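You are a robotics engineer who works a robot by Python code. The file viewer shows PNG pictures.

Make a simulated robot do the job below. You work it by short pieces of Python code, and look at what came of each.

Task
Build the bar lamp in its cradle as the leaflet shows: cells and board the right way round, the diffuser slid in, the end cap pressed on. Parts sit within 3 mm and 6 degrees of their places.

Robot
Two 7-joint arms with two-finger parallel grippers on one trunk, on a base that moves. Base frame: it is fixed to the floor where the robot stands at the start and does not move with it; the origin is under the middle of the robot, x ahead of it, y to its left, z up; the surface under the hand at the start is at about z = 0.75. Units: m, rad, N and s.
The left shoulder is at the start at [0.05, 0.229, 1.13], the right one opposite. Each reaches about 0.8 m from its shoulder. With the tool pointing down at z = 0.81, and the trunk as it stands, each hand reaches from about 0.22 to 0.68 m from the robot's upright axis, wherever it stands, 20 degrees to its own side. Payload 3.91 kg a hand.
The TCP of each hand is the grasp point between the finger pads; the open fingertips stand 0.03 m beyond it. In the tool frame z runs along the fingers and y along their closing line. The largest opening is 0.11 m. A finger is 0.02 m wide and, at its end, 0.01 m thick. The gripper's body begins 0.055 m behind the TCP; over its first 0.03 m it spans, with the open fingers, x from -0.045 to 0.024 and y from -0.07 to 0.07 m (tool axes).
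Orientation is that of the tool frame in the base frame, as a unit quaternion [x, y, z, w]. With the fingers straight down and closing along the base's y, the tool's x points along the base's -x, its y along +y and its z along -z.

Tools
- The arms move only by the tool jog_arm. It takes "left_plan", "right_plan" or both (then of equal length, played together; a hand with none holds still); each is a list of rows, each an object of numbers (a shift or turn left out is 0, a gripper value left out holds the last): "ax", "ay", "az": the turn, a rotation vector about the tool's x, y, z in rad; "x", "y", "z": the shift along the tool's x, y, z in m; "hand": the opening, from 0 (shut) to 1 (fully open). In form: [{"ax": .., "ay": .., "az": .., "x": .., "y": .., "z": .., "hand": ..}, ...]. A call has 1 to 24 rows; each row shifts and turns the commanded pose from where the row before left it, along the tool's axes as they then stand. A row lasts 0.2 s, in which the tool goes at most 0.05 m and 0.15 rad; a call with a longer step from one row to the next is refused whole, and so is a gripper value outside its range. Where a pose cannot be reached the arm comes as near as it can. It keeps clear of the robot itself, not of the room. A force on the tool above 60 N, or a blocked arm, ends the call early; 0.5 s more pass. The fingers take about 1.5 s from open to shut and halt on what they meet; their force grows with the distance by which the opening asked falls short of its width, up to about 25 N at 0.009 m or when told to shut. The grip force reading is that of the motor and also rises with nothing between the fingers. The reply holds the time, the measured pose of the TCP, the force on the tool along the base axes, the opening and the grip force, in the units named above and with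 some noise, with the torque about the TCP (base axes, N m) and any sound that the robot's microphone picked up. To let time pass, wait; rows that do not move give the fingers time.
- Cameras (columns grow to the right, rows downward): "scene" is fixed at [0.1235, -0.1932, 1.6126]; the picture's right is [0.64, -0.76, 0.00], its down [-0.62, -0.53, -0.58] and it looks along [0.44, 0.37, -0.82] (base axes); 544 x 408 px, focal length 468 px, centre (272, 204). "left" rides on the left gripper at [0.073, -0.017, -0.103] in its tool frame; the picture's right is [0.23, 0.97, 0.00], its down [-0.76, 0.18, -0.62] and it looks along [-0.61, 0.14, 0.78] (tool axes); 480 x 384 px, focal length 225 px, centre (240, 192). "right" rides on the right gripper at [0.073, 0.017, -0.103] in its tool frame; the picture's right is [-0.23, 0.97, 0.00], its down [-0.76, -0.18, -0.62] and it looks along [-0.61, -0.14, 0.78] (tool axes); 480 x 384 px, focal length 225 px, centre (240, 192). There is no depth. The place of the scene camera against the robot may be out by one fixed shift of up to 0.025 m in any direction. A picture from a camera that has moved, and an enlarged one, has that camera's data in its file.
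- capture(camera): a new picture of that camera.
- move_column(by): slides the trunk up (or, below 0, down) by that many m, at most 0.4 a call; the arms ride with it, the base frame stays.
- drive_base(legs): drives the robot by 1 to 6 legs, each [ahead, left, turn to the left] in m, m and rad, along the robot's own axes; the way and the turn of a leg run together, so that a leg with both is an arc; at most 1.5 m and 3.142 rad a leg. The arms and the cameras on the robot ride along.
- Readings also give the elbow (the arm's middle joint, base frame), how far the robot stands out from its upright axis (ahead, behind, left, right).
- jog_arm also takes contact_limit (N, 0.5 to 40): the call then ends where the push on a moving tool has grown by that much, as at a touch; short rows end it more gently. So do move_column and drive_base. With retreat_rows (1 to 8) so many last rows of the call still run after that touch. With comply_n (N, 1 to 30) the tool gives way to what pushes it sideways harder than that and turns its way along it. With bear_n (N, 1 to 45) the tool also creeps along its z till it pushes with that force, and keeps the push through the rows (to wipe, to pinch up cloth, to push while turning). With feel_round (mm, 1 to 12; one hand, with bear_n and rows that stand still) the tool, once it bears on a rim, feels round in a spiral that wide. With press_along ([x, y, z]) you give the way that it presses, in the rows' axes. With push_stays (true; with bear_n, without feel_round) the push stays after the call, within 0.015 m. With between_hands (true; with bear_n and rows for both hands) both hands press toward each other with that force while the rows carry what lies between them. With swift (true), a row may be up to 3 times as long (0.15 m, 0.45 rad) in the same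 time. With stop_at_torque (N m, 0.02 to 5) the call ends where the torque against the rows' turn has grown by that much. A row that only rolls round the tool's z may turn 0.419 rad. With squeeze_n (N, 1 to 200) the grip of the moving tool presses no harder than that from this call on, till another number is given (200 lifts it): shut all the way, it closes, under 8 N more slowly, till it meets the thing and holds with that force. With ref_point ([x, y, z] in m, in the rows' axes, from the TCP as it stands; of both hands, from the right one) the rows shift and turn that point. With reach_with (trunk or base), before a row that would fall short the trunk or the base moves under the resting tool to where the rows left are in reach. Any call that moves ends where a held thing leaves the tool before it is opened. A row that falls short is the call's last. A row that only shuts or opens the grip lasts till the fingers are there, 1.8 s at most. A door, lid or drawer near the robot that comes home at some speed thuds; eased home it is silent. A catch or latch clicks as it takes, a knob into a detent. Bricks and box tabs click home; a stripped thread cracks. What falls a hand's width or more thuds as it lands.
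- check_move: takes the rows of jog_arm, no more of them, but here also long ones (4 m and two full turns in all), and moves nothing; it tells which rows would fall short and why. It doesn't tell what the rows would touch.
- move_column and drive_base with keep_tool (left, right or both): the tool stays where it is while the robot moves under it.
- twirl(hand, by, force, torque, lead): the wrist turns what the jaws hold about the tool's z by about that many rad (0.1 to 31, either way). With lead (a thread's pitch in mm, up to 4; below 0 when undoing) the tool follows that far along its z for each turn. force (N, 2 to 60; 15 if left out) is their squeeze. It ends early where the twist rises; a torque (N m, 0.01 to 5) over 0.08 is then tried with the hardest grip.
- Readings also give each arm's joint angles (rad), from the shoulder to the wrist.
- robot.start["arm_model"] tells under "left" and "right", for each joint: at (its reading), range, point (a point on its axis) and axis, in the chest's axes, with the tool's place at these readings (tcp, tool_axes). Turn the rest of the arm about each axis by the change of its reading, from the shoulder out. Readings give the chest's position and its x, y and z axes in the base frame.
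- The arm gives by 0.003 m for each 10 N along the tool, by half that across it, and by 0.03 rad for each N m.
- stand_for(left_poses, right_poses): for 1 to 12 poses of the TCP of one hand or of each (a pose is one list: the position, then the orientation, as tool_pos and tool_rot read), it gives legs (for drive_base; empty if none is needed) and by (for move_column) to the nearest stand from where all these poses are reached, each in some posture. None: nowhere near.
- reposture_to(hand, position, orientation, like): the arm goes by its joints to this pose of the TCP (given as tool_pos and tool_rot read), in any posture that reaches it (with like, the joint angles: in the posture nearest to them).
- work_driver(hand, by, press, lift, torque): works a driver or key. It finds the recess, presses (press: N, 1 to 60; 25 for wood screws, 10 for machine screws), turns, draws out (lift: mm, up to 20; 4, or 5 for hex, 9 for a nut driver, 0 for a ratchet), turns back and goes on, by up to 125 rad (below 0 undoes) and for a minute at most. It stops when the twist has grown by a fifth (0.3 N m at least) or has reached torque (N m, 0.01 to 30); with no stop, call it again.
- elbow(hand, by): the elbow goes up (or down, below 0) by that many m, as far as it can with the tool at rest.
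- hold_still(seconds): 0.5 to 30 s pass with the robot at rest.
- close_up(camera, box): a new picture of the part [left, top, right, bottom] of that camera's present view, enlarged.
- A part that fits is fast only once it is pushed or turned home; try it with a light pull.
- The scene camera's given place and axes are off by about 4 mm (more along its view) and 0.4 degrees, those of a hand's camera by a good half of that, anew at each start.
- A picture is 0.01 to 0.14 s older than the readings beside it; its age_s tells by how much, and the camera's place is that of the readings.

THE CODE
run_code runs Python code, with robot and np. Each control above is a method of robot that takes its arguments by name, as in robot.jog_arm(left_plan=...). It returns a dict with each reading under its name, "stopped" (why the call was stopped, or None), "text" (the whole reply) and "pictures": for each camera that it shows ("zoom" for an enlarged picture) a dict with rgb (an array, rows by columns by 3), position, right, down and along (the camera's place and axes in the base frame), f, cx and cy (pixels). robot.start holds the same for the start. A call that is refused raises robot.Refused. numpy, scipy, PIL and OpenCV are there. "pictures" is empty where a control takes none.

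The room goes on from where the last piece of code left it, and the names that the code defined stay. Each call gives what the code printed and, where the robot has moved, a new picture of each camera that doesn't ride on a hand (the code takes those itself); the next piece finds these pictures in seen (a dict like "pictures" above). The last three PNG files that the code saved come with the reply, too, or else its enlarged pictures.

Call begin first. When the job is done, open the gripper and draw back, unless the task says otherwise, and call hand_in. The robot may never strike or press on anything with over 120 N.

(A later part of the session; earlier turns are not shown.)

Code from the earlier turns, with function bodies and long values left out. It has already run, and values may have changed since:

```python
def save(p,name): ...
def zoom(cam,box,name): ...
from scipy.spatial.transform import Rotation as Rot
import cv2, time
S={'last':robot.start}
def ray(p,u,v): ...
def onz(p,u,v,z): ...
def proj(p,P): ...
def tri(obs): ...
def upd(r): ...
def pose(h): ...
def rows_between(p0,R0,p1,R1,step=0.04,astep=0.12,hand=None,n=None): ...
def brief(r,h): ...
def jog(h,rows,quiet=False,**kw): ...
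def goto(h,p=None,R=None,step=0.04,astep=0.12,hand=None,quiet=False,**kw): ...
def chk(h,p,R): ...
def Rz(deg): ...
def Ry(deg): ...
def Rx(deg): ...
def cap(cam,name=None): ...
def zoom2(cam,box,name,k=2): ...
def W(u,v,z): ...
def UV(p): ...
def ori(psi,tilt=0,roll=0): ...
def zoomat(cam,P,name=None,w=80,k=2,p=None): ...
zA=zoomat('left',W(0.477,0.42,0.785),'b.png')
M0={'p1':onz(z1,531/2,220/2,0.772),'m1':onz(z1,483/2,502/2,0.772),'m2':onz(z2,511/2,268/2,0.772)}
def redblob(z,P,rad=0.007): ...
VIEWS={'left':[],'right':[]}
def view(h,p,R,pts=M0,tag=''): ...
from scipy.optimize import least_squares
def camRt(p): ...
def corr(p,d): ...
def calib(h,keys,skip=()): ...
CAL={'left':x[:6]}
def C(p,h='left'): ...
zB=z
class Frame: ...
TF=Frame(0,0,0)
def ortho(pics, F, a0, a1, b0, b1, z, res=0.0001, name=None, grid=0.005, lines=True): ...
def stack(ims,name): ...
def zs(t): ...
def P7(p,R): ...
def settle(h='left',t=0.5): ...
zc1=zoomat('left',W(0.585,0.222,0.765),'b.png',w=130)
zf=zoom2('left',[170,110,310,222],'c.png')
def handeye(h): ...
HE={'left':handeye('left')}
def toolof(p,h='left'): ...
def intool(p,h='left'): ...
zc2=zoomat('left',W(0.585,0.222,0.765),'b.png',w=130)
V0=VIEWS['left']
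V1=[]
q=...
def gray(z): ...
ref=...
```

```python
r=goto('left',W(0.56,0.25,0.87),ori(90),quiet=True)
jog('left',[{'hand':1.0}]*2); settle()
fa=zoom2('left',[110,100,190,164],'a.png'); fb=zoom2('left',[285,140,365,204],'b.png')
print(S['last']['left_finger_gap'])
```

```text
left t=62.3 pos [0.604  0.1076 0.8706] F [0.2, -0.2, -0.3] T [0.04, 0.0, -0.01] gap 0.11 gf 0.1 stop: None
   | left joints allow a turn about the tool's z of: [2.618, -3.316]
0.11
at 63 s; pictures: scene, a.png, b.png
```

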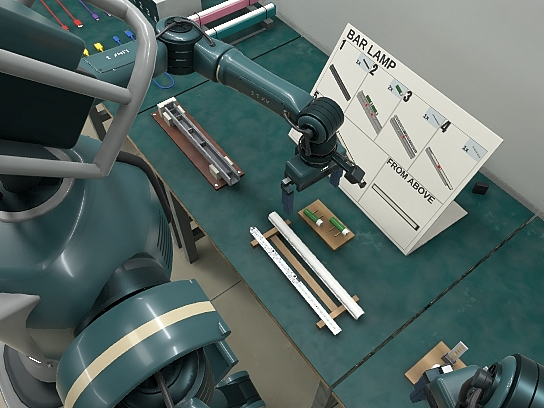

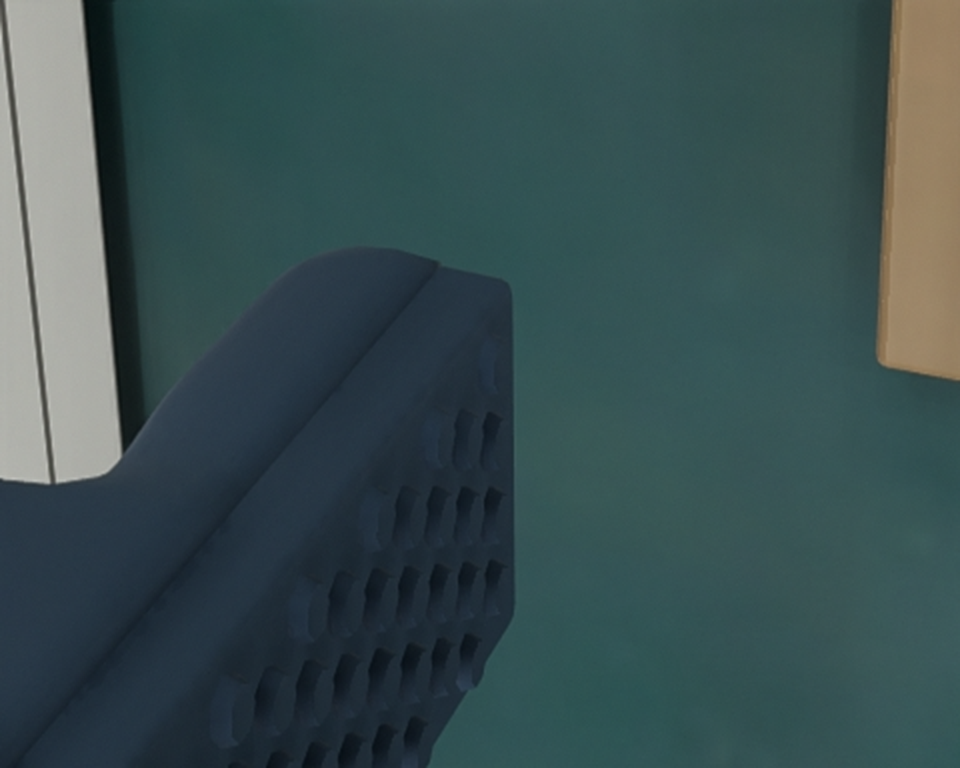

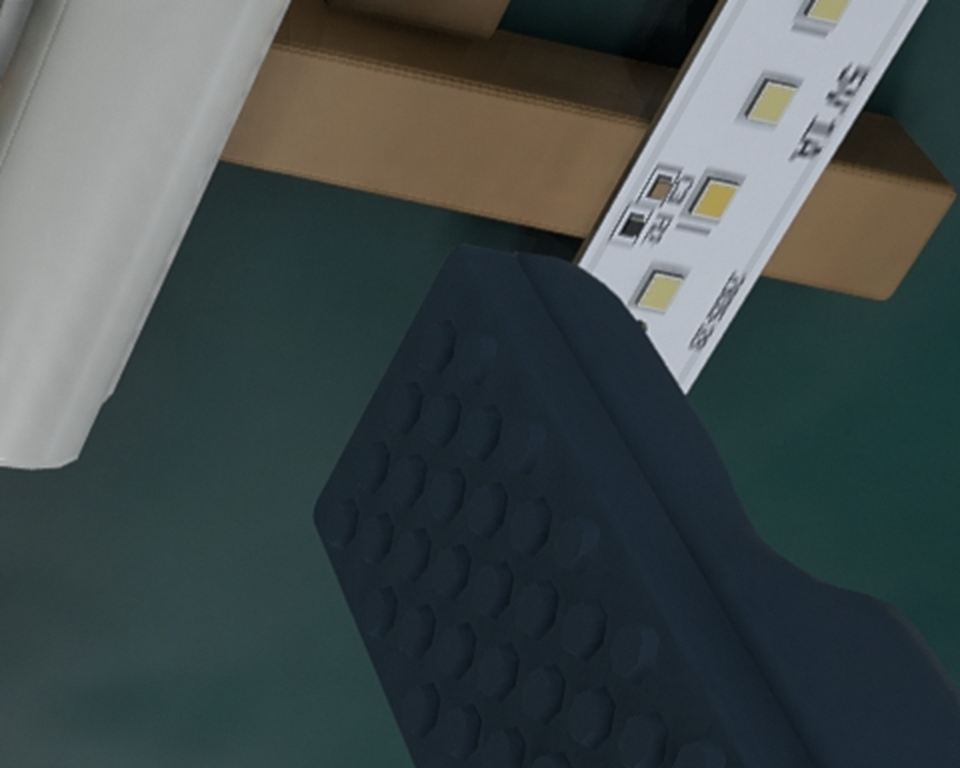

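```python
def camtool(p,h,d=None):
    # camera in the tool frame, with correction d
    q=dict(p); q['position']=HE[h][1]; q['right'],q['down'],q['along']=HE[h][0].as_matrix().T
    return corr(q,CAL[h] if d is None else d)
FOBS={'left':[(fa,512,282,1,-1,0.11),(fa,514,612,-1,-1,0.11),(fb,458,242,1,1,0.11),(fb,312,515,-1,1,0.11),(zf,314,186,1,-1,0.0329),(zf,674,264,1,1,0.0329),(zf,614,441,-1,1,0.0329)]}
def calib2(h,keys,skip=(),wf=0.1):
    obs=[]
    for i,d in enumerate(VIEWS[h]):
        for k,z in d['z'].items():
            if k not in keys or (d['tag'],k) in skip: continue
            b=redblob(z,M0[k])
            if b is None: continue
            q=dict(z); p,Rt=d['tool']; q['position']=(np.array(z['position'])+p+Rt.apply(HE[h][1]))/2
            obs.append((i,k,q,b[0]))
    nk=len(keys); nv=len(VIEWS[h])
    def res(x):
        out=[]; dv=x[8+3*nk:].reshape(-1,3)
        for i,k,z,uv in obs:
            P=x[8+3*keys.index(k):11+3*keys.index(k)]+dv[i]; q=corr(z,x[:6])
            out+=list((proj(q,P)-uv)*np.linalg.norm(P-q['position'])/z['f']/0.00015)
        for z,a,b,sx,sy,g in FOBS[h]:
            q=camtool(z,h,x[:6]); P=np.array([sx*x[6],sy*(g/2+x[7]),0.03])
            out+=list((proj(q,P)-[a/2,b/2])*np.linalg.norm(P-q['position'])/z['f']/(wf*0.001))
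        return np.r_[out,x[:3]/0.005,x[3:6]/0.003,dv.ravel()/0.0005]
    x0=np.r_[np.zeros(6),0.01,0.0006,np.concatenate([M0[k] for k in keys]),np.zeros(3*nv)]
    s=least_squares(res,x0,loss='soft_l1',f_scale=2,x_scale=0.001)
    rr=res(s.x); n=2*len(obs)
    print('mark res',rr[:n].std(),'finger res',rr[n:n+2*len(FOBS[h])].round(1),'dv',rr[-3*nv:].std())
    print('rot deg',np.degrees(s.x[:3]),'t mm',s.x[3:6]*1000,'hw,b',s.x[6:8]*1000)
    for i,k in enumerate(keys): print(k,UV(s.x[8+3*i:11+3*i]))
    return s.x
x2=calib2('left',['p1','m1','p2','m2'],skip=[('a','p1'),('a','m1')])
```

```text
mark res 0.16798908585516495 finger res [ -0.5  -0.6  -0.3   3.   -0.6   1.   -0.1   0.4   0.8  -0.1  -0.4  -0.5   1.9 -11. ] dv 0.6490061152107948
rot deg [ 0.017  -0.0592 -0.1214] t mm [ 1.0995 -0.5044  1.2163] hw,b [9.6846 0.6872]
p1 [0.4757 0.5689 0.7711]
m1 [0.4737 0.6068 0.7712]
p2 [0.4742 0.6251 0.7711]
m2 [0.4722 0.6629 0.771 ]
at 63 s; pictures: none, as the robot has not moved
```

```python
CAL['left']=x2[:6]
def fix(z,h):
    # picture posed from the latest tool reading + calibrated mount
    p,Rt=pose(h); q=dict(z); R,_=camRt(z); Rt=Rot.from_matrix(R)*HE[h][0].inv()
    q['position']=p+Rt.apply(HE[h][1]); q=corr(q,CAL[h]); q['tool']=(p,Rt); return q
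def snap(h,P,name=None,w=80,k=2):
    z=zoomat(h,P,name,w,k); return fix(z,h)
def snaps(h,Ps,w=80):
    full=cap(h); return [fix(zoomat(h,P,None,w,p=full),h) for P in Ps]
for n,(a,b) in dict(botL=((231,273),(265,123)),botR=((585,351),(701,218)),lipL=((206,372),(197,479)),lipR=((599,453),(655,572)),wallL=((209,351),(211,410)),wallR=((597,434),(663,503)),flL=((292,296),(338,168)),flR=((522,346),(620,228)),ribL=((226,703),(269,584)),ribR=((452,748),(521,632))).items():
    X,e=tri([(C(zB),a[0]/2,a[1]/2),(C(zA),b[0]/2,b[1]/2)]); print(n,UV(X),np.round(e,1))
for n,(a,b) in dict(plate1=((222,747),None),strip1=((413,452),(421,485)),strip2=((396,603),(404,597)),strip3=((598,104),(602,228)),nub=((605,331),(607,403))).items():
    if b: X,e=tri([(C(zc1),a[0]/2,a[1]/2),(C(zc2),b[0]/2,b[1]/2)]); print(n,UV(X),np.round(e,1))
r=goto('left',W(0.575,0.27,0.83),ori(90),hand=0.3,quiet=True); jog('left',[{'hand':0.3}]*2,quiet=True); settle()
ps=snaps('left',[W(0.57,0.23,0.765),W(0.57,0.27,0.765),W(0.60,0.2,0.765)],w=100)
ortho(ps,TF,0.55,0.62,0.17,0.29,0.763,name='a.png')
```

```text
botL [0.4917 0.4217 0.769 ] [2.4 3. ]
botR [0.4648 0.4209 0.769 ] [2.6 3.2]
lipL [0.4917 0.4217 0.7934] [2.9 3.4]
lipR [0.4648 0.4206 0.7936] [2.8 3.3]
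wallL [0.4918 0.4217 0.7888] [3.5 4.1]
wallR [0.4647 0.4208 0.7889] [2.3 2.7]
flL [0.4869 0.4217 0.7709] [2.7 3.2]
flR [0.4696 0.4211 0.7708] [2.7 3.3]
ribL [0.4861 0.4472 0.7856] [3.1 3.5]
ribR [0.4687 0.4468 0.7854] [3.  3.4]
strip1 [0.5893 0.2372 0.7646] [2.3 2.3]
strip2 [0.5887 0.2549 0.7646] [2.3 2.3]
strip3 [0.5745 0.1984 0.7647] [2.4 2.3]
nub [0.5689 0.219  0.7669] [2.1 2. ]
at 65 s; pictures: scene, a.png
```

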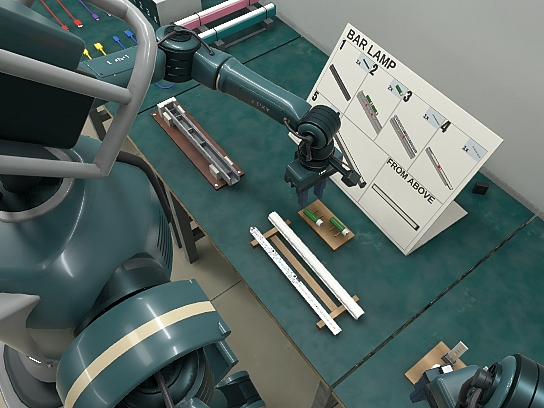

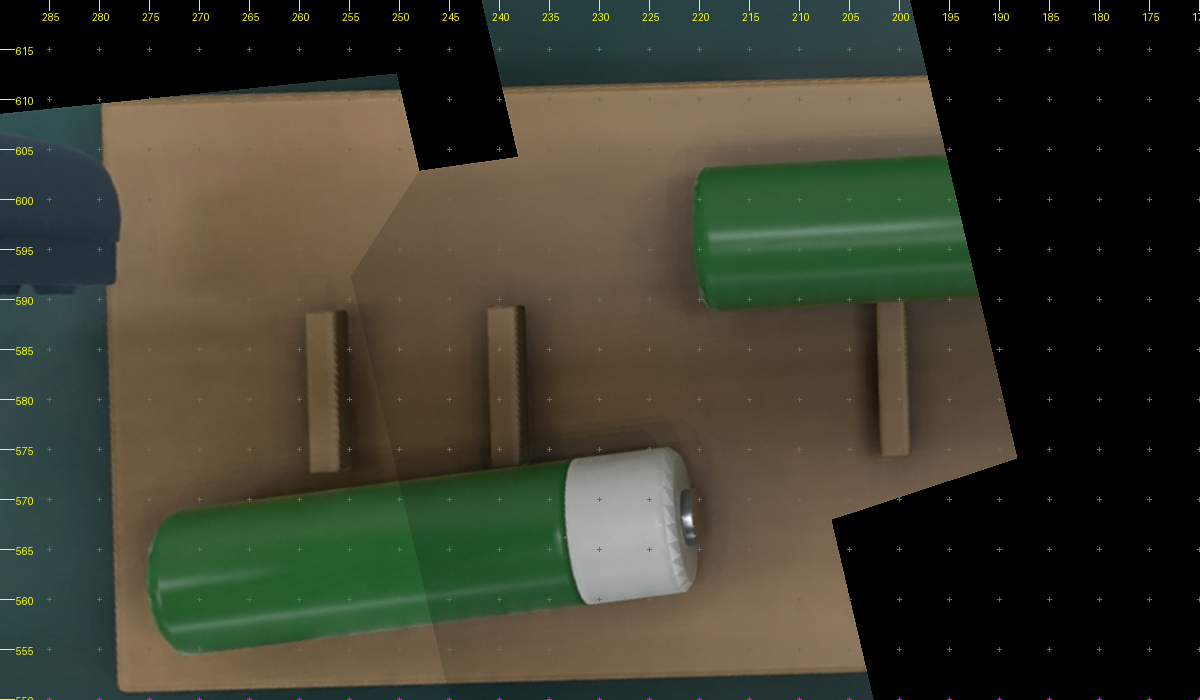

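```python
F1=Frame(0.5655,0.2455,7.2)
stack([ortho(ps,F1,-0.015,0.025,-0.04,0.04,0.767),ortho([C(zc1)],F1,-0.015,0.025,-0.04,0.04,0.767),ortho([C(zc2)],F1,-0.015,0.025,-0.04,0.04,0.767)],'a.png')
```

```text
at 65 s; pictures: a.png
```

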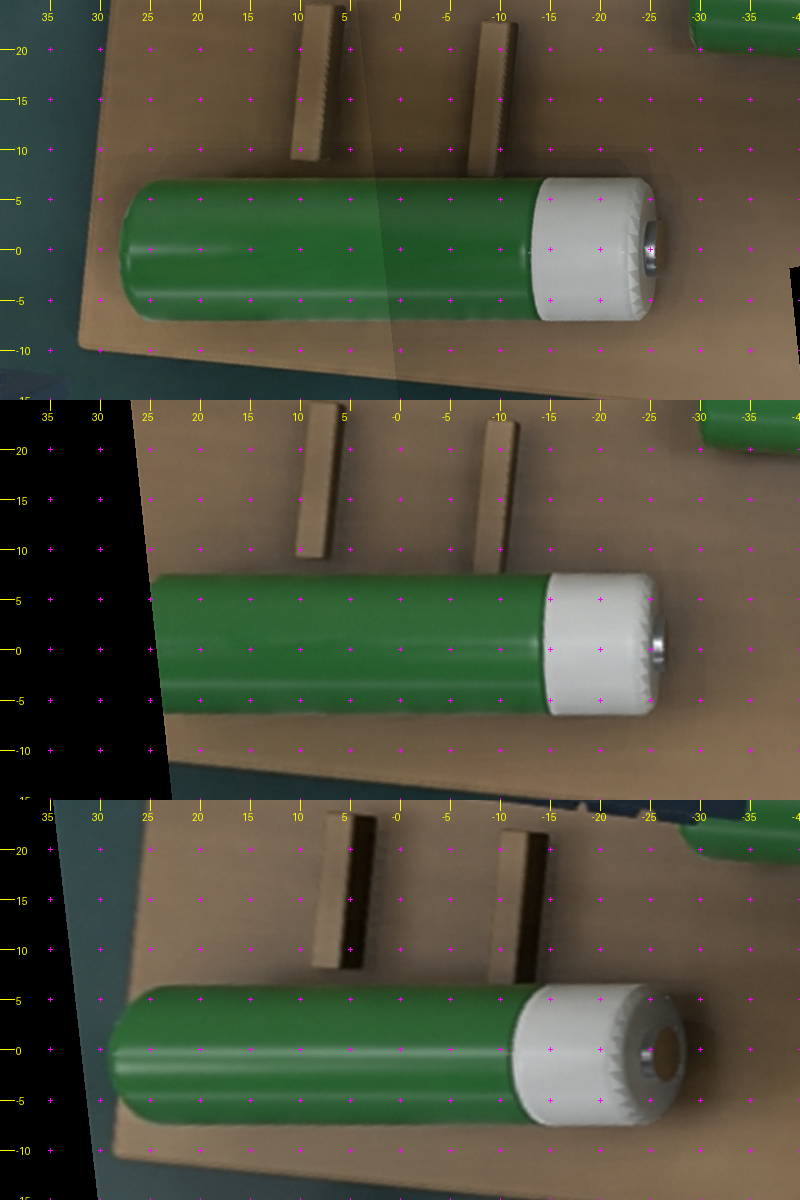

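```python
def fine(h,p,R,n=3,tol=0.0003,quiet=False,**kw):
    for i in range(n):
        r=goto(h,p,R,quiet=True,**kw)
        if r['stopped']: break
        p1,R1=pose(h)
        if np.linalg.norm(p1-p)<tol and (R1*R.inv()).magnitude()<0.003: break
    p1,R1=pose(h)
    if not quiet: print('fine',i,'uvz',UV(p1),'err mm',UV(p1-p)*1000,'deg',UV(np.degrees((R1*R.inv()).as_rotvec())),'F',r[h+'_wrist_force'],'gap',r[h+'_finger_gap'],r['stopped'])
    return r
fine('left',F1.w(0,0,0.825),ori(97.2),hand=0.24)
fine('left',F1.w(0,0,0.802),ori(97.2),step=0.008)
z=snap('left',F1.w(0,0,0.767),'a.png',w=120)
ortho([z],F1,-0.025,0.025,-0.04,0.04,0.767,name='b.png')
```

```text
fine 2 uvz [0.5654 0.245  0.8236] err mm [-0.0671 -0.5328 -1.4   ] deg [-0.0349 -0.2537 -0.3325] F [0.0, 0.3, -0.4] gap 0.0268 None
fine 2 uvz [0.5649 0.2455 0.802 ] err mm [-0.6004 -0.0474  0.    ] deg [-0.035 -0.254  0.229] F [-0.4, 0.1, 1.3] gap 0.0268 None
at 68 s; pictures: scene, a.png, b.png
```

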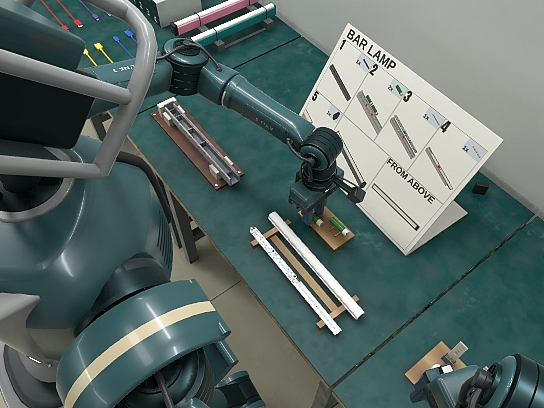

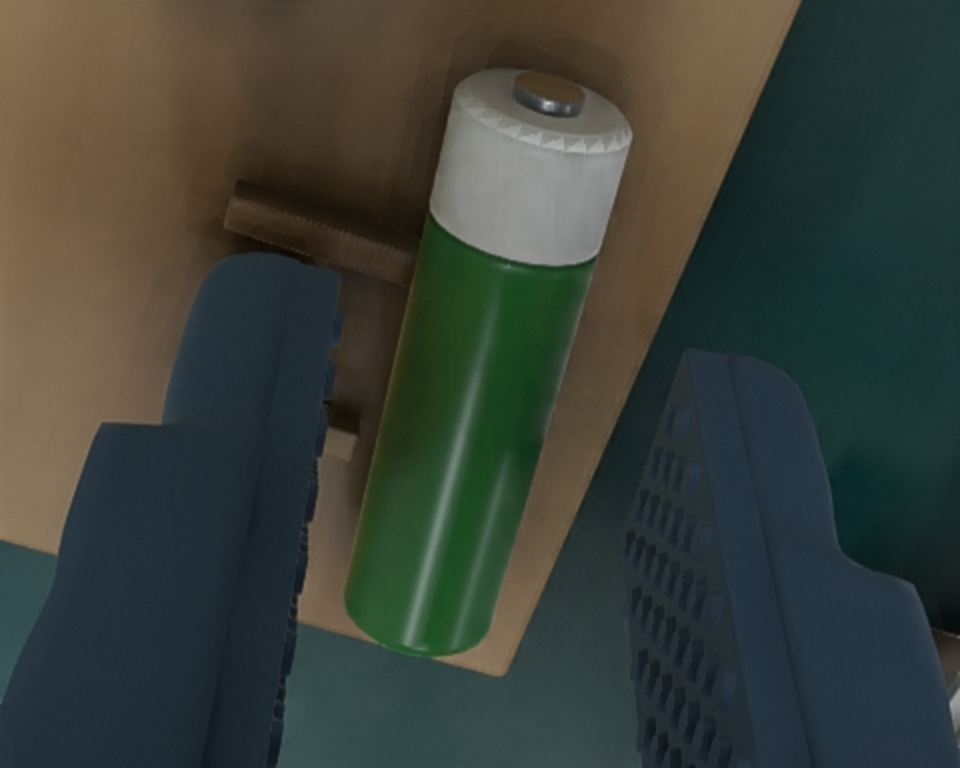

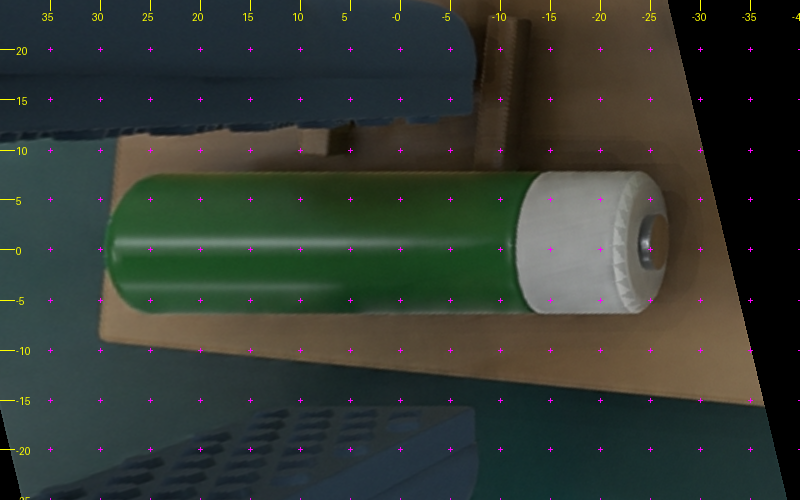

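```python
def wrow(h,dw,**k):
    p,R=pose(h); d=R.inv().apply(dw); return dict(x=float(d[0]),y=float(d[1]),z=float(d[2]),**k)
for dw in [(0,0,0),(0.0005,0,0),(0.0005,0,0),(0.0005,0,0),(0,0,0),(-0.0005,0,0),(0.0005,0,0),(0,0.0005,0),(0,0.0005,0),(0,-0.0005,0),(0,0,-0.0005),(0,0,-0.0005)]:
    r=jog('left',[wrow('left',W(*dw))],quiet=True)
    z=robot.close_up(camera='left',box=[220,105,260,137])['pictures']['zoom']
    zq=fix(z,'left'); im=np.asarray(z['rgb']).astype(int)
    m=((im.min(2)>110)&(im.max(2)-im.min(2)<22)); yy,xx=np.nonzero(m)
    c=camtool(z,'left'); P=onz(c,xx.mean(),yy.mean(),0.03)
    print(np.array(dw)*1000,F1.l(pose('left')[0])*1000,r['left_tool_rot'],'t',r['time_s'],'white in tool',P[:2]*1000,m.sum())
```

```text
[0 0 0] [ -0.5142   0.1393 801.9   ] [-0.665, 0.746, -0.002, 0.001] t 68.7 white in tool [19.7767 -0.856 ] 44113
[0.5 0.  0. ] [  0.5097  -0.8464 801.3   ] [-0.665, 0.746, -0.001, 0.0] t 69.2 white in tool [19.4303 -0.078 ] 42493
[0.5 0.  0. ] [  0.5945   0.9765 801.1   ] [-0.665, 0.746, -0.002, 0.001] t 69.8 white in tool [19.8481  0.3787] 44819
[0.5 0.  0. ] [  1.6494  -1.1133 802.3   ] [-0.665, 0.746, -0.002, 0.001] t 70.4 white in tool [19.5899  1.3494] 42954
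[0 0 0] [  1.5501  -1.1251 802.4   ] [-0.665, 0.746, -0.002, 0.001] t 70.7 white in tool [19.4491  1.6804] 32441
[-0.5  0.   0. ] [ -0.2564  -0.3335 802.9   ] [-0.665, 0.746, -0.002, 0.001] t 71.2 white in tool [19.8488  0.4034] 45287
[0.5 0.  0. ] [  0.7083  -0.8227 801.7   ] [-0.665, 0.746, -0.002, 0.001] t 71.8 white in tool [19.4117  1.4993] 38364
[0.  0.5 0. ] [  0.6209  -0.9338 801.8   ] [-0.665, 0.746, -0.002, 0.001] t 72.1 white in tool [19.4221  1.3203] 40322
[0.  0.5 0. ] [  1.5191  -0.021  801.5   ] [-0.665, 0.746, -0.002, 0.001] t 72.6 white in tool [20.5932  1.237 ] 44086
[ 0.  -0.5  0. ] [  1.531   -0.1203 801.5   ] [-0.665, 0.746, -0.002, 0.001] t 72.8 white in tool [20.5596  1.2289] 44823
[ 0.   0.  -0.5] [  1.6184  -0.0092 801.4   ] [-0.665, 0.746, -0.002, 0.001] t 73.1 white in tool [20.5002  1.5141] 40793
[ 0.   0.  -0.5] [  0.5781   0.2696 800.8   ] [-0.665, 0.746, -0.002, 0.001] t 73.5 white in tool [19.5944  0.5979] 44054
at 74 s; pictures: scene, 192_zoom.png, 194_zoom.png, 196_zoom.png
```

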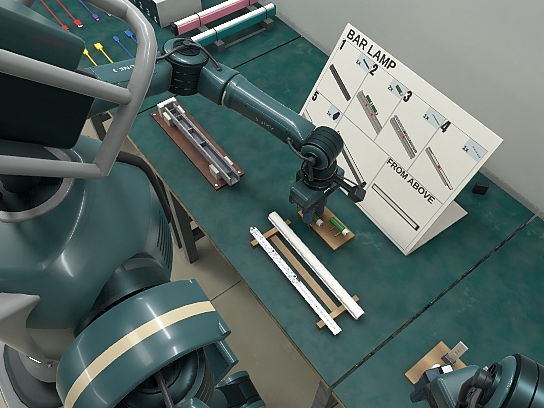

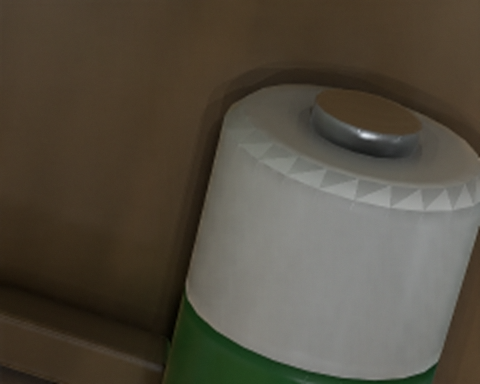

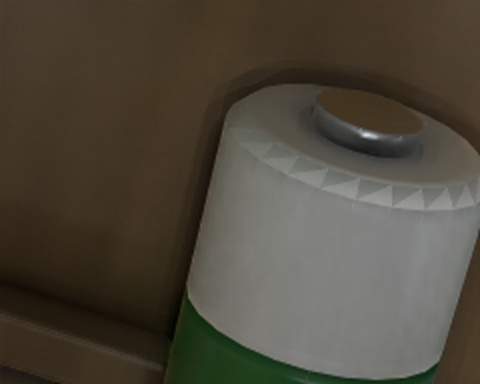

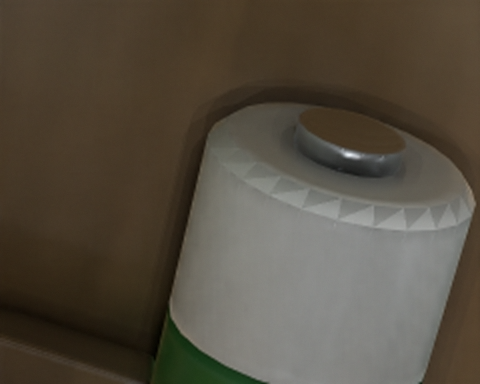

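```python
CMD={'left':[F1.w(0.0011,0.0001,0.8008),pose('left')[1]],'right':list(pose('right'))}
LOG={'left':[],'right':[]}
def sync(h): CMD[h]=list(pose(h)); LOG[h].clear()
def report(h,r,F=None):
    p,R=pose(h); c,Rc=CMD[h]; f=(F or TF)
    extra=[l for l in r['text'].split('\n') if not any(l.startswith(k) for k in ('time_s','left_','right_','trunk travel','robot x','stands out','chest ','left joints allow','right joints allow'))]
    print(h[0],'cmd',(f.l(c)*1000).round(1),'read-cmd',(f.R.inv().apply(p-c)*1000).round(1),'deg',f.R.inv().apply(np.degrees((R*Rc.inv()).as_rotvec())).round(2),'F',f.R.inv().apply(r[h+'_wrist_force']).round(1),'gap',r[h+'_finger_gap'],'gf',r[h+'_gripper_force'],r['stopped'] or '',' '.join(extra))
def mv(h,p=None,R=None,step=0.04,astep=0.12,hand=None,quiet=False,F=None,tail=0,n=None,**kw):
    p0,R0=CMD[h]; p=p0 if p is None else np.array(p,float); R=R0 if R is None else R
    rows=rows_between(p0,R0,p,R,step,astep,hand,n)+[{'x':0.0}]*tail
    for i in range(0,len(rows),24):
        r=jog(h,rows[i:i+24],quiet=True,**kw)
        if r['stopped']: break
    if r['stopped']: sync(h)
    else:
        CMD[h]=[p,R]; p1,R1=pose(h); LOG[h].append(np.r_[p1-p,(R1*R.inv()).as_rotvec()])
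    if not quiet or r['stopped']: report(h,r,F)
    return r
def rebias(h,n=8):
    a=np.array(LOG[h][-n:]); m=a.mean(0); print('bias',UV(m[:3])*1000,UV(np.degrees(m[3:])),'n',len(a))
    CMD[h]=[CMD[h][0]+m[:3],Rot.from_rotvec(m[3:])*CMD[h][1]]; LOG[h][:]=[x-m for x in LOG[h]]
def grip(h,v,n=3,F=None,**kw):
    r=jog(h,[{'hand':v}]*n,quiet=True,**kw); report(h,r,F); return r
def force(h,t=0.6):
    r=settle(h,t); return np.array(r[h+'_wrist_force'])
def fix(z,h):
    p,_=pose(h); pc,Rt=toolof(z,h); q=dict(z); c=CMD[h][0]
    pp=0.6*c+0.2*p+0.2*pc if np.linalg.norm(c-p)<0.003 else (p+pc)/2
    q['position']=pp+Rt.apply(HE[h][1]); q=corr(q,CAL[h]); q['tool']=(pp,Rt); return q
mv('left',F1.w(0.0008,0.0003,0.799),ori(97.2),F=F1,tail=3)
for zt in (0.797,0.7955,0.7945,0.7935,0.7925,0.7915):
    r=mv('left',F1.w(0.0008,0.0003,zt),F=F1,tail=4)
    if r['left_wrist_force'][2]>1.5: break
```

```text
l cmd [  0.8   0.3 799. ] read-cmd [-0.1 -0.8 -0.5] deg [ 0.24  0.1  -0.33] F [0.  0.6 0.1] gap 0.0268 gf 0.0  
l cmd [  0.8   0.3 797. ] read-cmd [ 0.1 -0.8  0.6] deg [ 0.24  0.1  -0.33] F [0.3 1.1 1. ] gap 0.0268 gf 0.1  
l cmd [  0.8   0.3 795.5] read-cmd [ 1.2 -0.7  0.5] deg [ 0.24  0.1  -0.33] F [-0.2 -0.   0.1] gap 0.0268 gf 0.3  
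l cmd [  0.8   0.3 794.5] read-cmd [ 1.2 -0.8  1.4] deg [ 0.25 -0.07 -0.33] F [0.8 0.4 2.7] gap 0.0268 gf 0.1
at 78 s; pictures: scene
```

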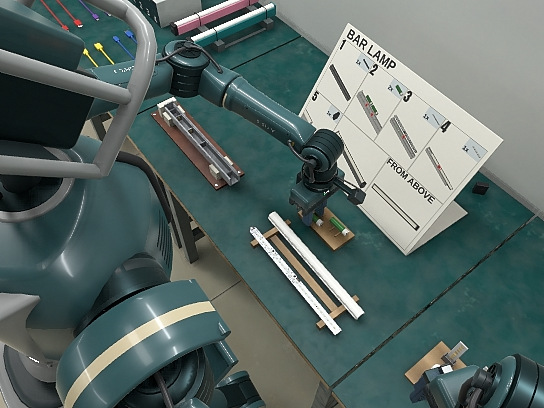

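```python
mv('left',F1.w(0.0004,0.0003,0.7963),F=F1,tail=3)
grip('left',0.16,n=2); 
grip('left',0.0,n=3,squeeze_n=12)
zg1=snap('left',F1.w(0,0,0.767),'a.png',w=120)
```

```text
l cmd [  0.4   0.3 796.3] read-cmd [ 1.7 -0.8 -0.3] deg [ 0.24  0.1  -0.33] F [-0.4 -0.9  0.2] gap 0.0268 gf 0.1  
l cmd [565.9 245.8 796.3] read-cmd [ 1.7 -0.6 -0.3] deg [ 0.22  0.12 -0.33] F [ 0.  -0.1  0.3] gap 0.0178 gf 0.0  
l cmd [565.9 245.8 796.3] read-cmd [ 1.7 -0.6 -0.3] deg [ 0.22  0.12 -0.33] F [ 0.3 -0.2  0. ] gap 0.0129 gf 10.7
at 81 s; pictures: scene, a.png
```

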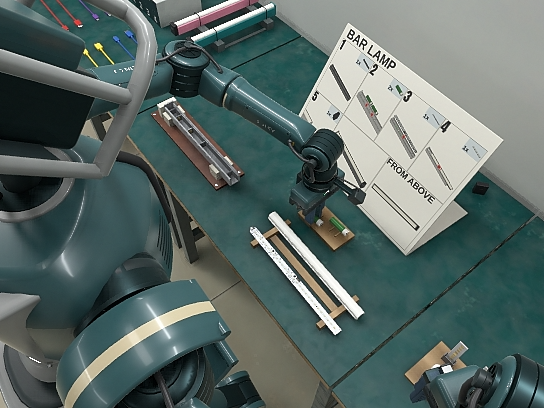

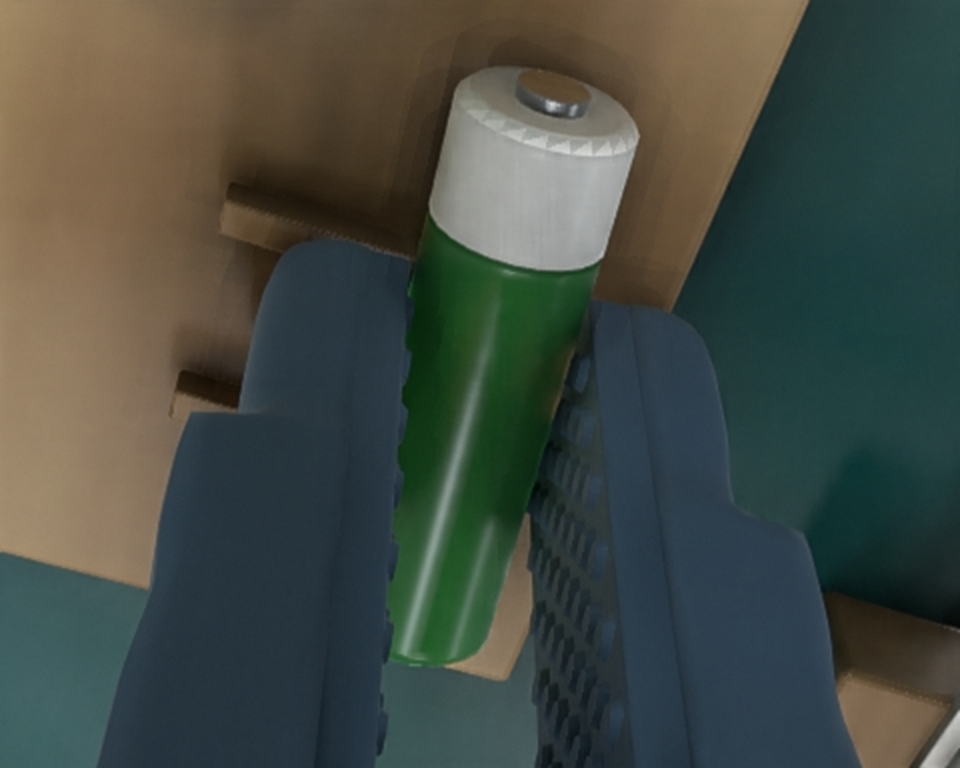

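```python
mv('left',F1.w(0.0004,0.0003,0.81),step=0.007)
mv('left',F1.w(0.0004,0.0003,0.87))
H=Frame(0.4783,0.4212,1.3)
mv('left',H.w(0,0.222,0.87),ori(91.3),F=H,step=0.03)
mv('left',H.w(0,0.222,0.84),ori(91.3),F=H,step=0.015,tail=3)
ps=snaps('left',[H.w(0,s,0.785) for s in (0.15,0.19,0.23,0.26)])
stack([ortho(ps,H,-0.02,0.02,0.125,0.275,0.7935),ortho(ps,H,-0.02,0.02,0.125,0.275,0.7855)],'a.png')
zg=snap('left',CMD['left'][0]+[0,0,-0.028],'b.png',w=120)
```

```text
l cmd [565.9 245.8 810. ] read-cmd [0.8 0.5 0.6] deg [ 0.22  0.12 -0.33] F [ 0.9 -0.1 -0.4] gap 0.0129 gf 10.8  
l cmd [565.9 245.8 870. ] read-cmd [-0.3 -0.5  0.8] deg [ 0.22  0.12 -0.33] F [-1.4  0.7 -0.6] gap 0.0129 gf 10.8  
l cmd [ -0. 222. 870.] read-cmd [1.3 0.8 2.1] deg [ 0.05  0.25 -0.05] F [-0.4 -0.3 -0.4] gap 0.0129 gf 10.9  
l cmd [ -0. 222. 840.] read-cmd [ 0.4 -0.1  0.6] deg [ 0.21  0.27 -0.05] F [-0.  -0.3 -0.4] gap 0.0129 gf 10.9
at 87 s; pictures: scene, a.png, b.png
```

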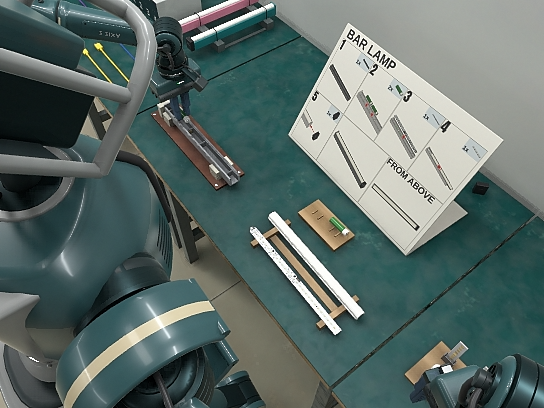

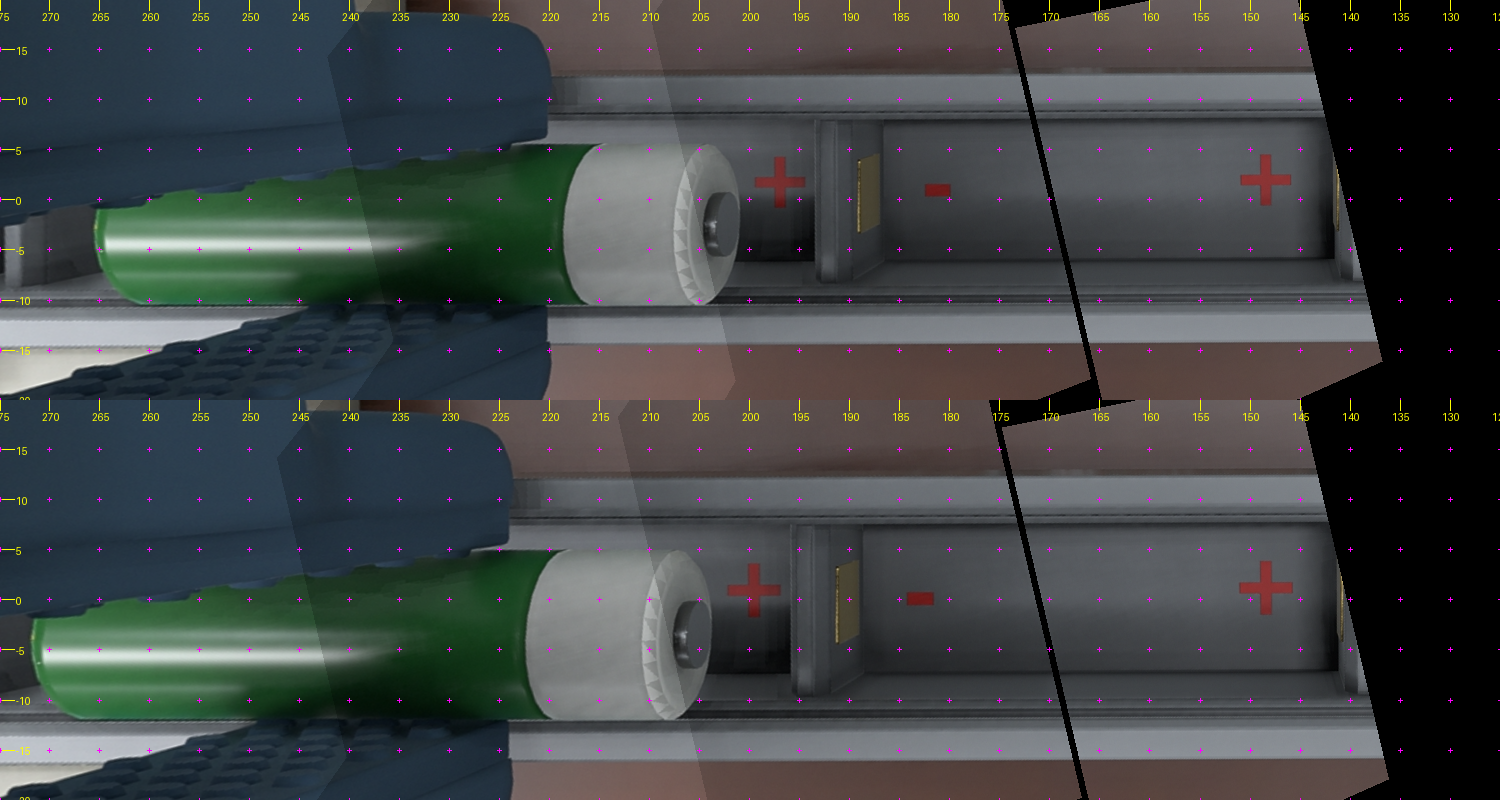

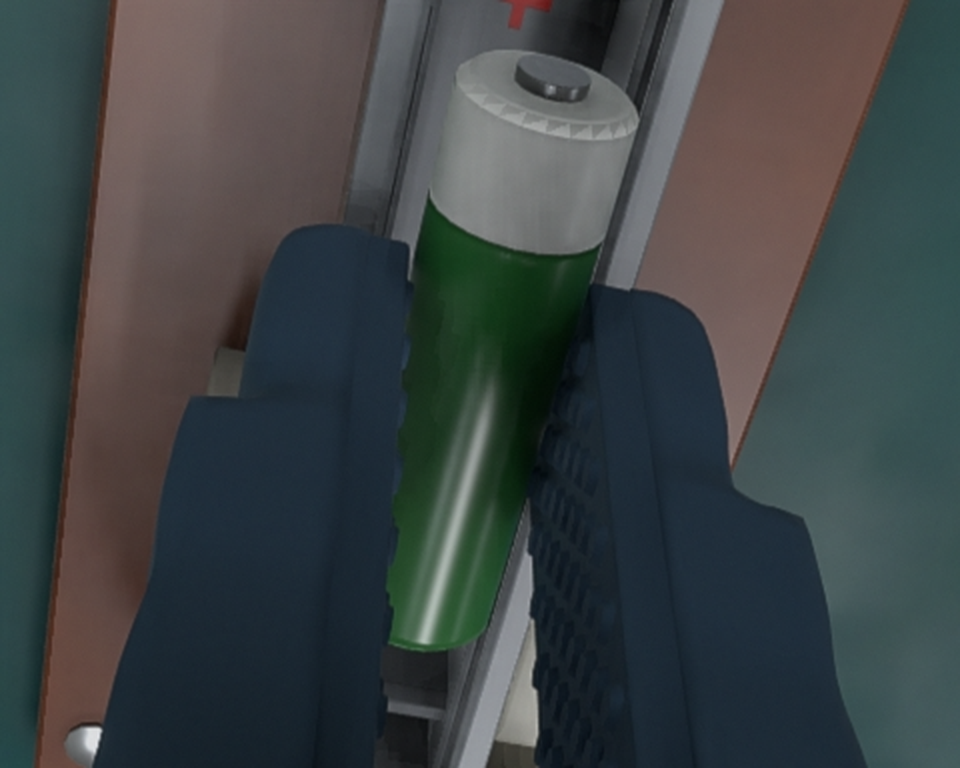

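```python
mv('left',H.w(-0.0009,0.222,0.826),ori(91.3),F=H,step=0.007,tail=3)
def cellview(s0,name='a.png'):
    ps=snaps('left',[H.w(0,s,0.79) for s in (s0-0.06,s0-0.035,s0-0.01,s0+0.025)])
    zt=ps[0]['tool'][0][2]; print('tool',H.l(ps[0]['tool'][0])*1000)
    stack([ortho(ps,H,-0.017,0.017,s0-0.07,s0+0.05,zz) for zz in (zt-0.0278,0.7935,0.7855)],name); return ps
ps=cellview(0.222)
zs_=zoom2('scene',[140,85,230,153],'b.png')
```

```text
l cmd [ -0.9 222.  826. ] read-cmd [-0.1 -0.3  0.8] deg [0.21 0.27 0.04] F [ 0.4 -0.3 -0.6] gap 0.0129 gf 10.8  
tool [ -0.8172 222.0323 826.54  ]
at 88 s; pictures: scene, a.png, b.png
```

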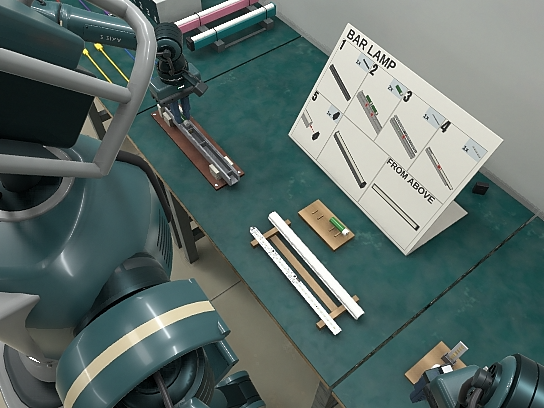

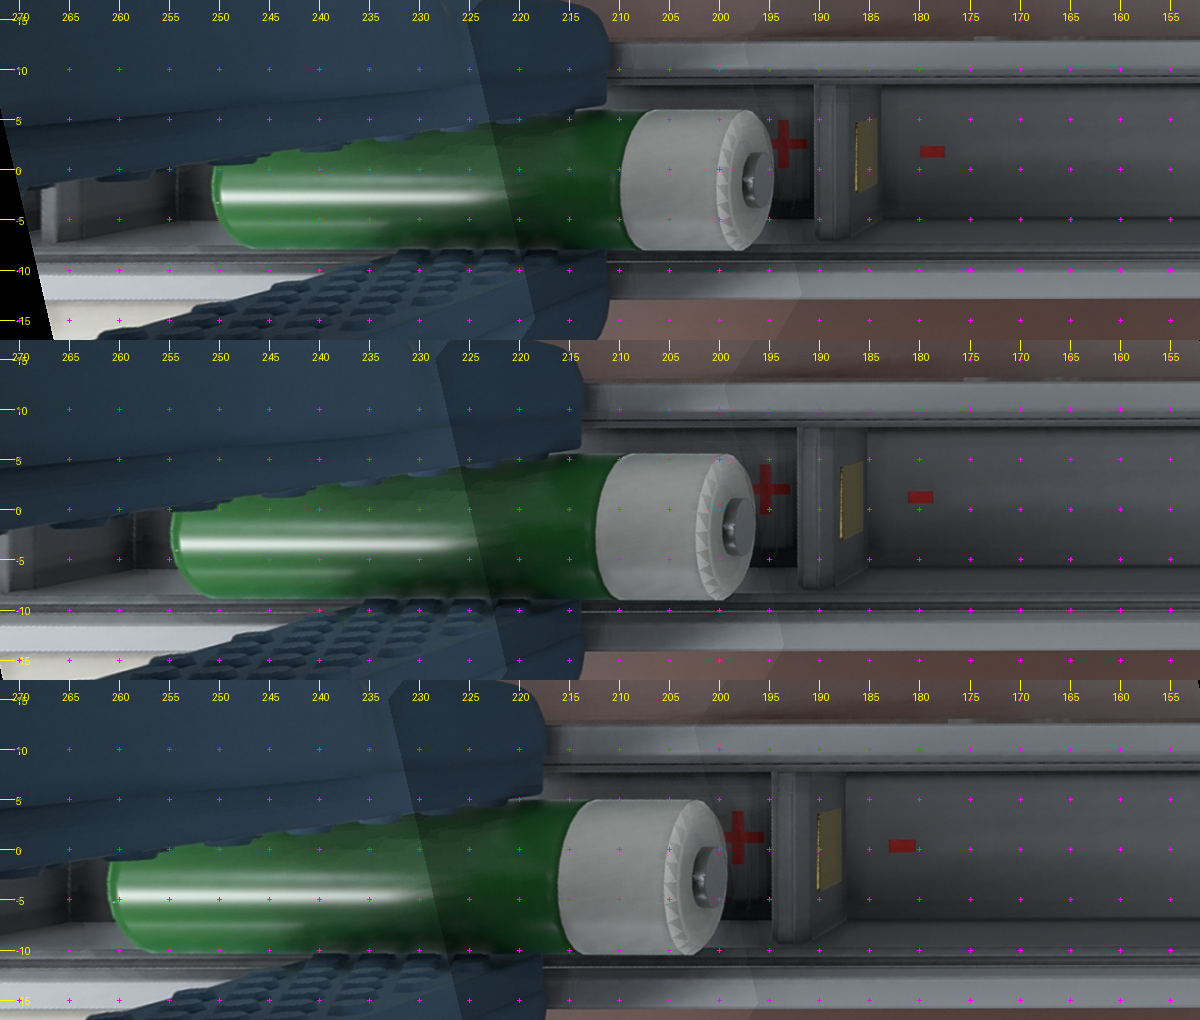

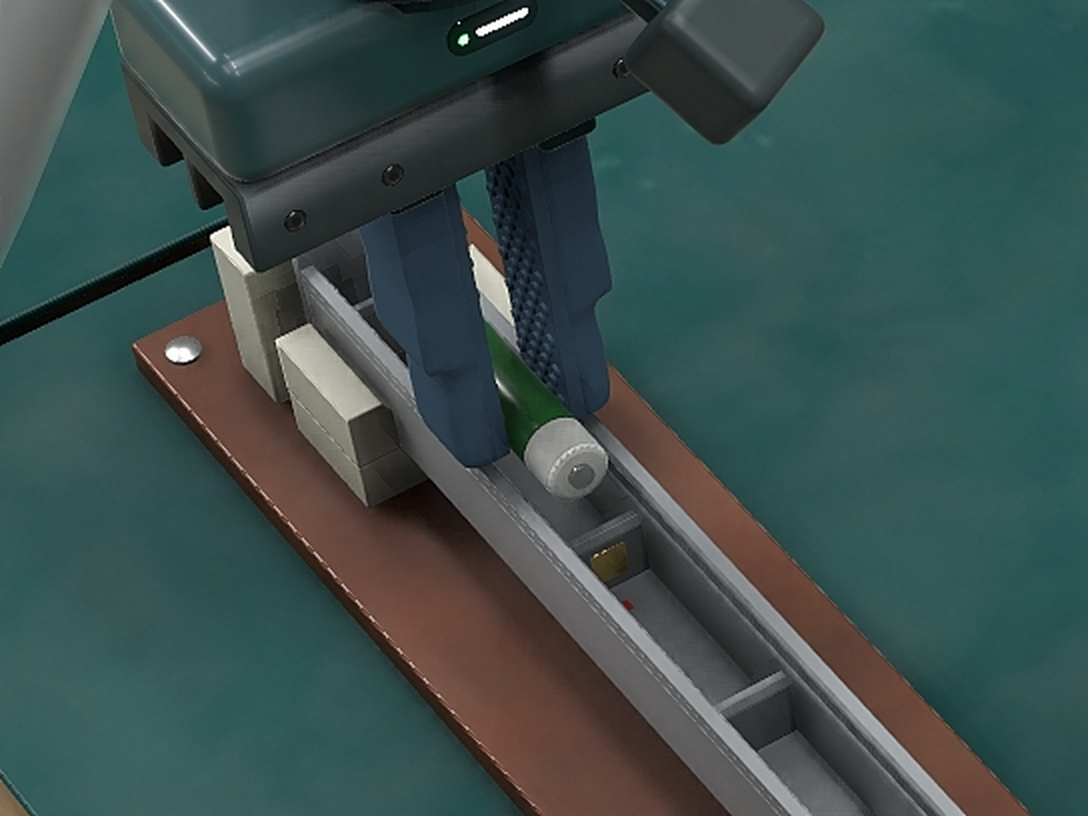

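```python
for zt in (0.8245,0.8235,0.8225):
    r=mv('left',H.w(-0.0006,0.2217,zt),F=H,tail=5)
    if r['left_wrist_force'][2]>1.0: break
ps=cellview(0.222)
```

```text
l cmd [ -0.6 221.7 824.5] read-cmd [ 0.9  0.2 -0.1] deg [0.21 0.27 0.04] F [ 0.2 -0.3 -0.2] gap 0.0129 gf 10.2  
l cmd [ -0.6 221.7 823.5] read-cmd [0.9 0.2 1. ] deg [0.21 0.27 0.04] F [-0.5 -0.   0.1] gap 0.0129 gf 10.8  
l cmd [ -0.6 221.7 822.5] read-cmd [1.3 0.1 2. ] deg [0.21 0.27 0.04] F [1.1 0.5 0.8] gap 0.0129 gf 10.6  
tool [ -0.1415 221.8959 823.2947]
at 92 s; pictures: scene, a.png
```

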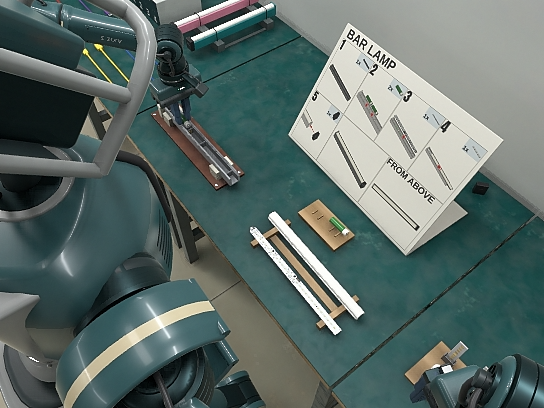

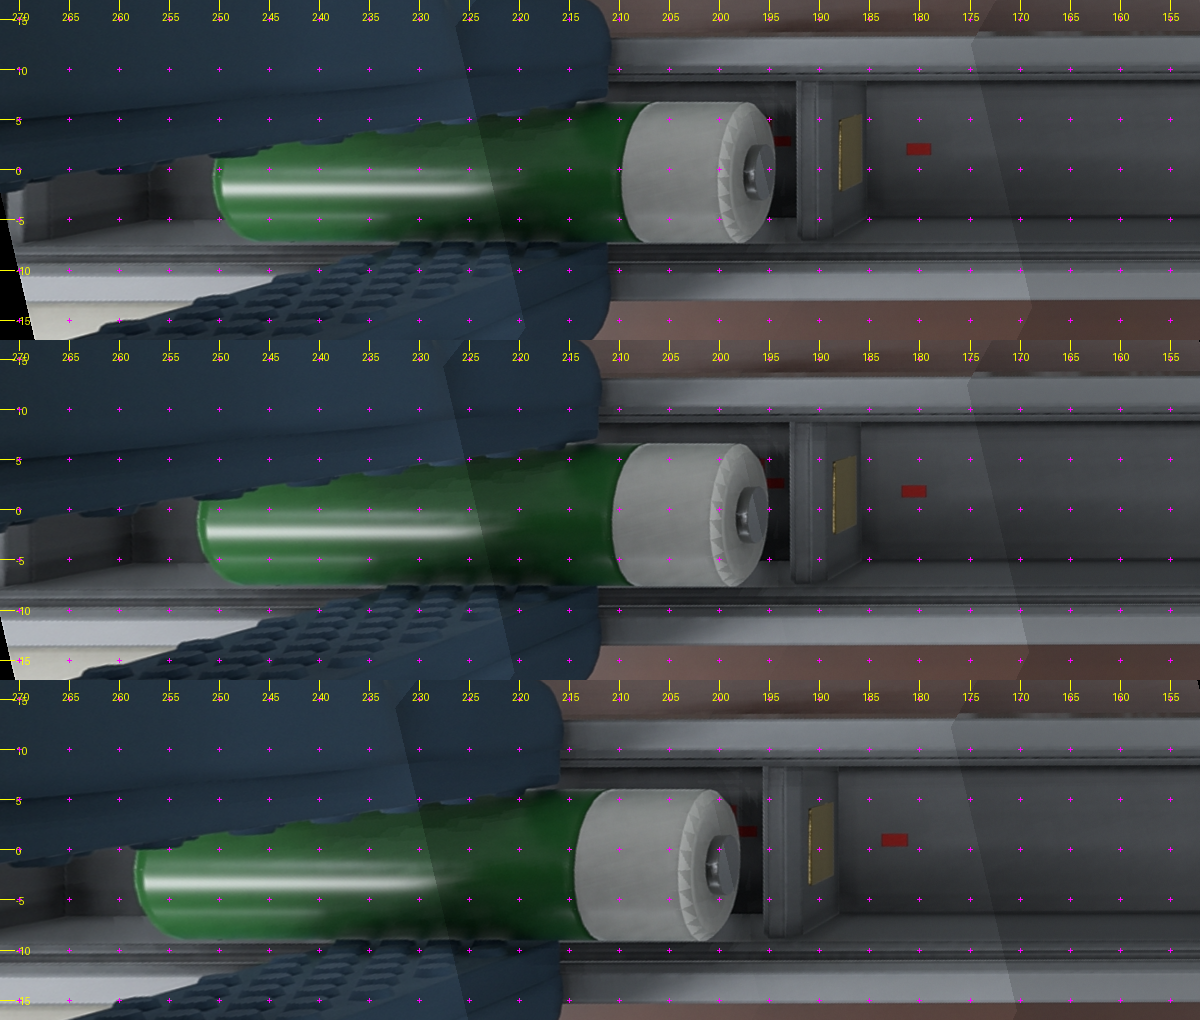

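```python
mv('left',H.w(-0.0006,0.2224,0.8255),F=H,tail=1)
mv('left',H.w(-0.0006,0.2224,0.8232),F=H,tail=4)
ps=cellview(0.222)
```

```text
l cmd [ -0.6 222.4 825.5] read-cmd [1.3 0.1 1.4] deg [0.21 0.27 0.04] F [-0.7  0.4 -0.2] gap 0.0129 gf 11.4  
l cmd [ -0.6 222.4 823.2] read-cmd [ 1.  -0.8  1. ] deg [0.21 0.27 0.04] F [-0.2  1.2  0.4] gap 0.0129 gf 10.7  
tool [ -0.2758 222.1865 823.6978]
at 94 s; pictures: scene, a.png
```

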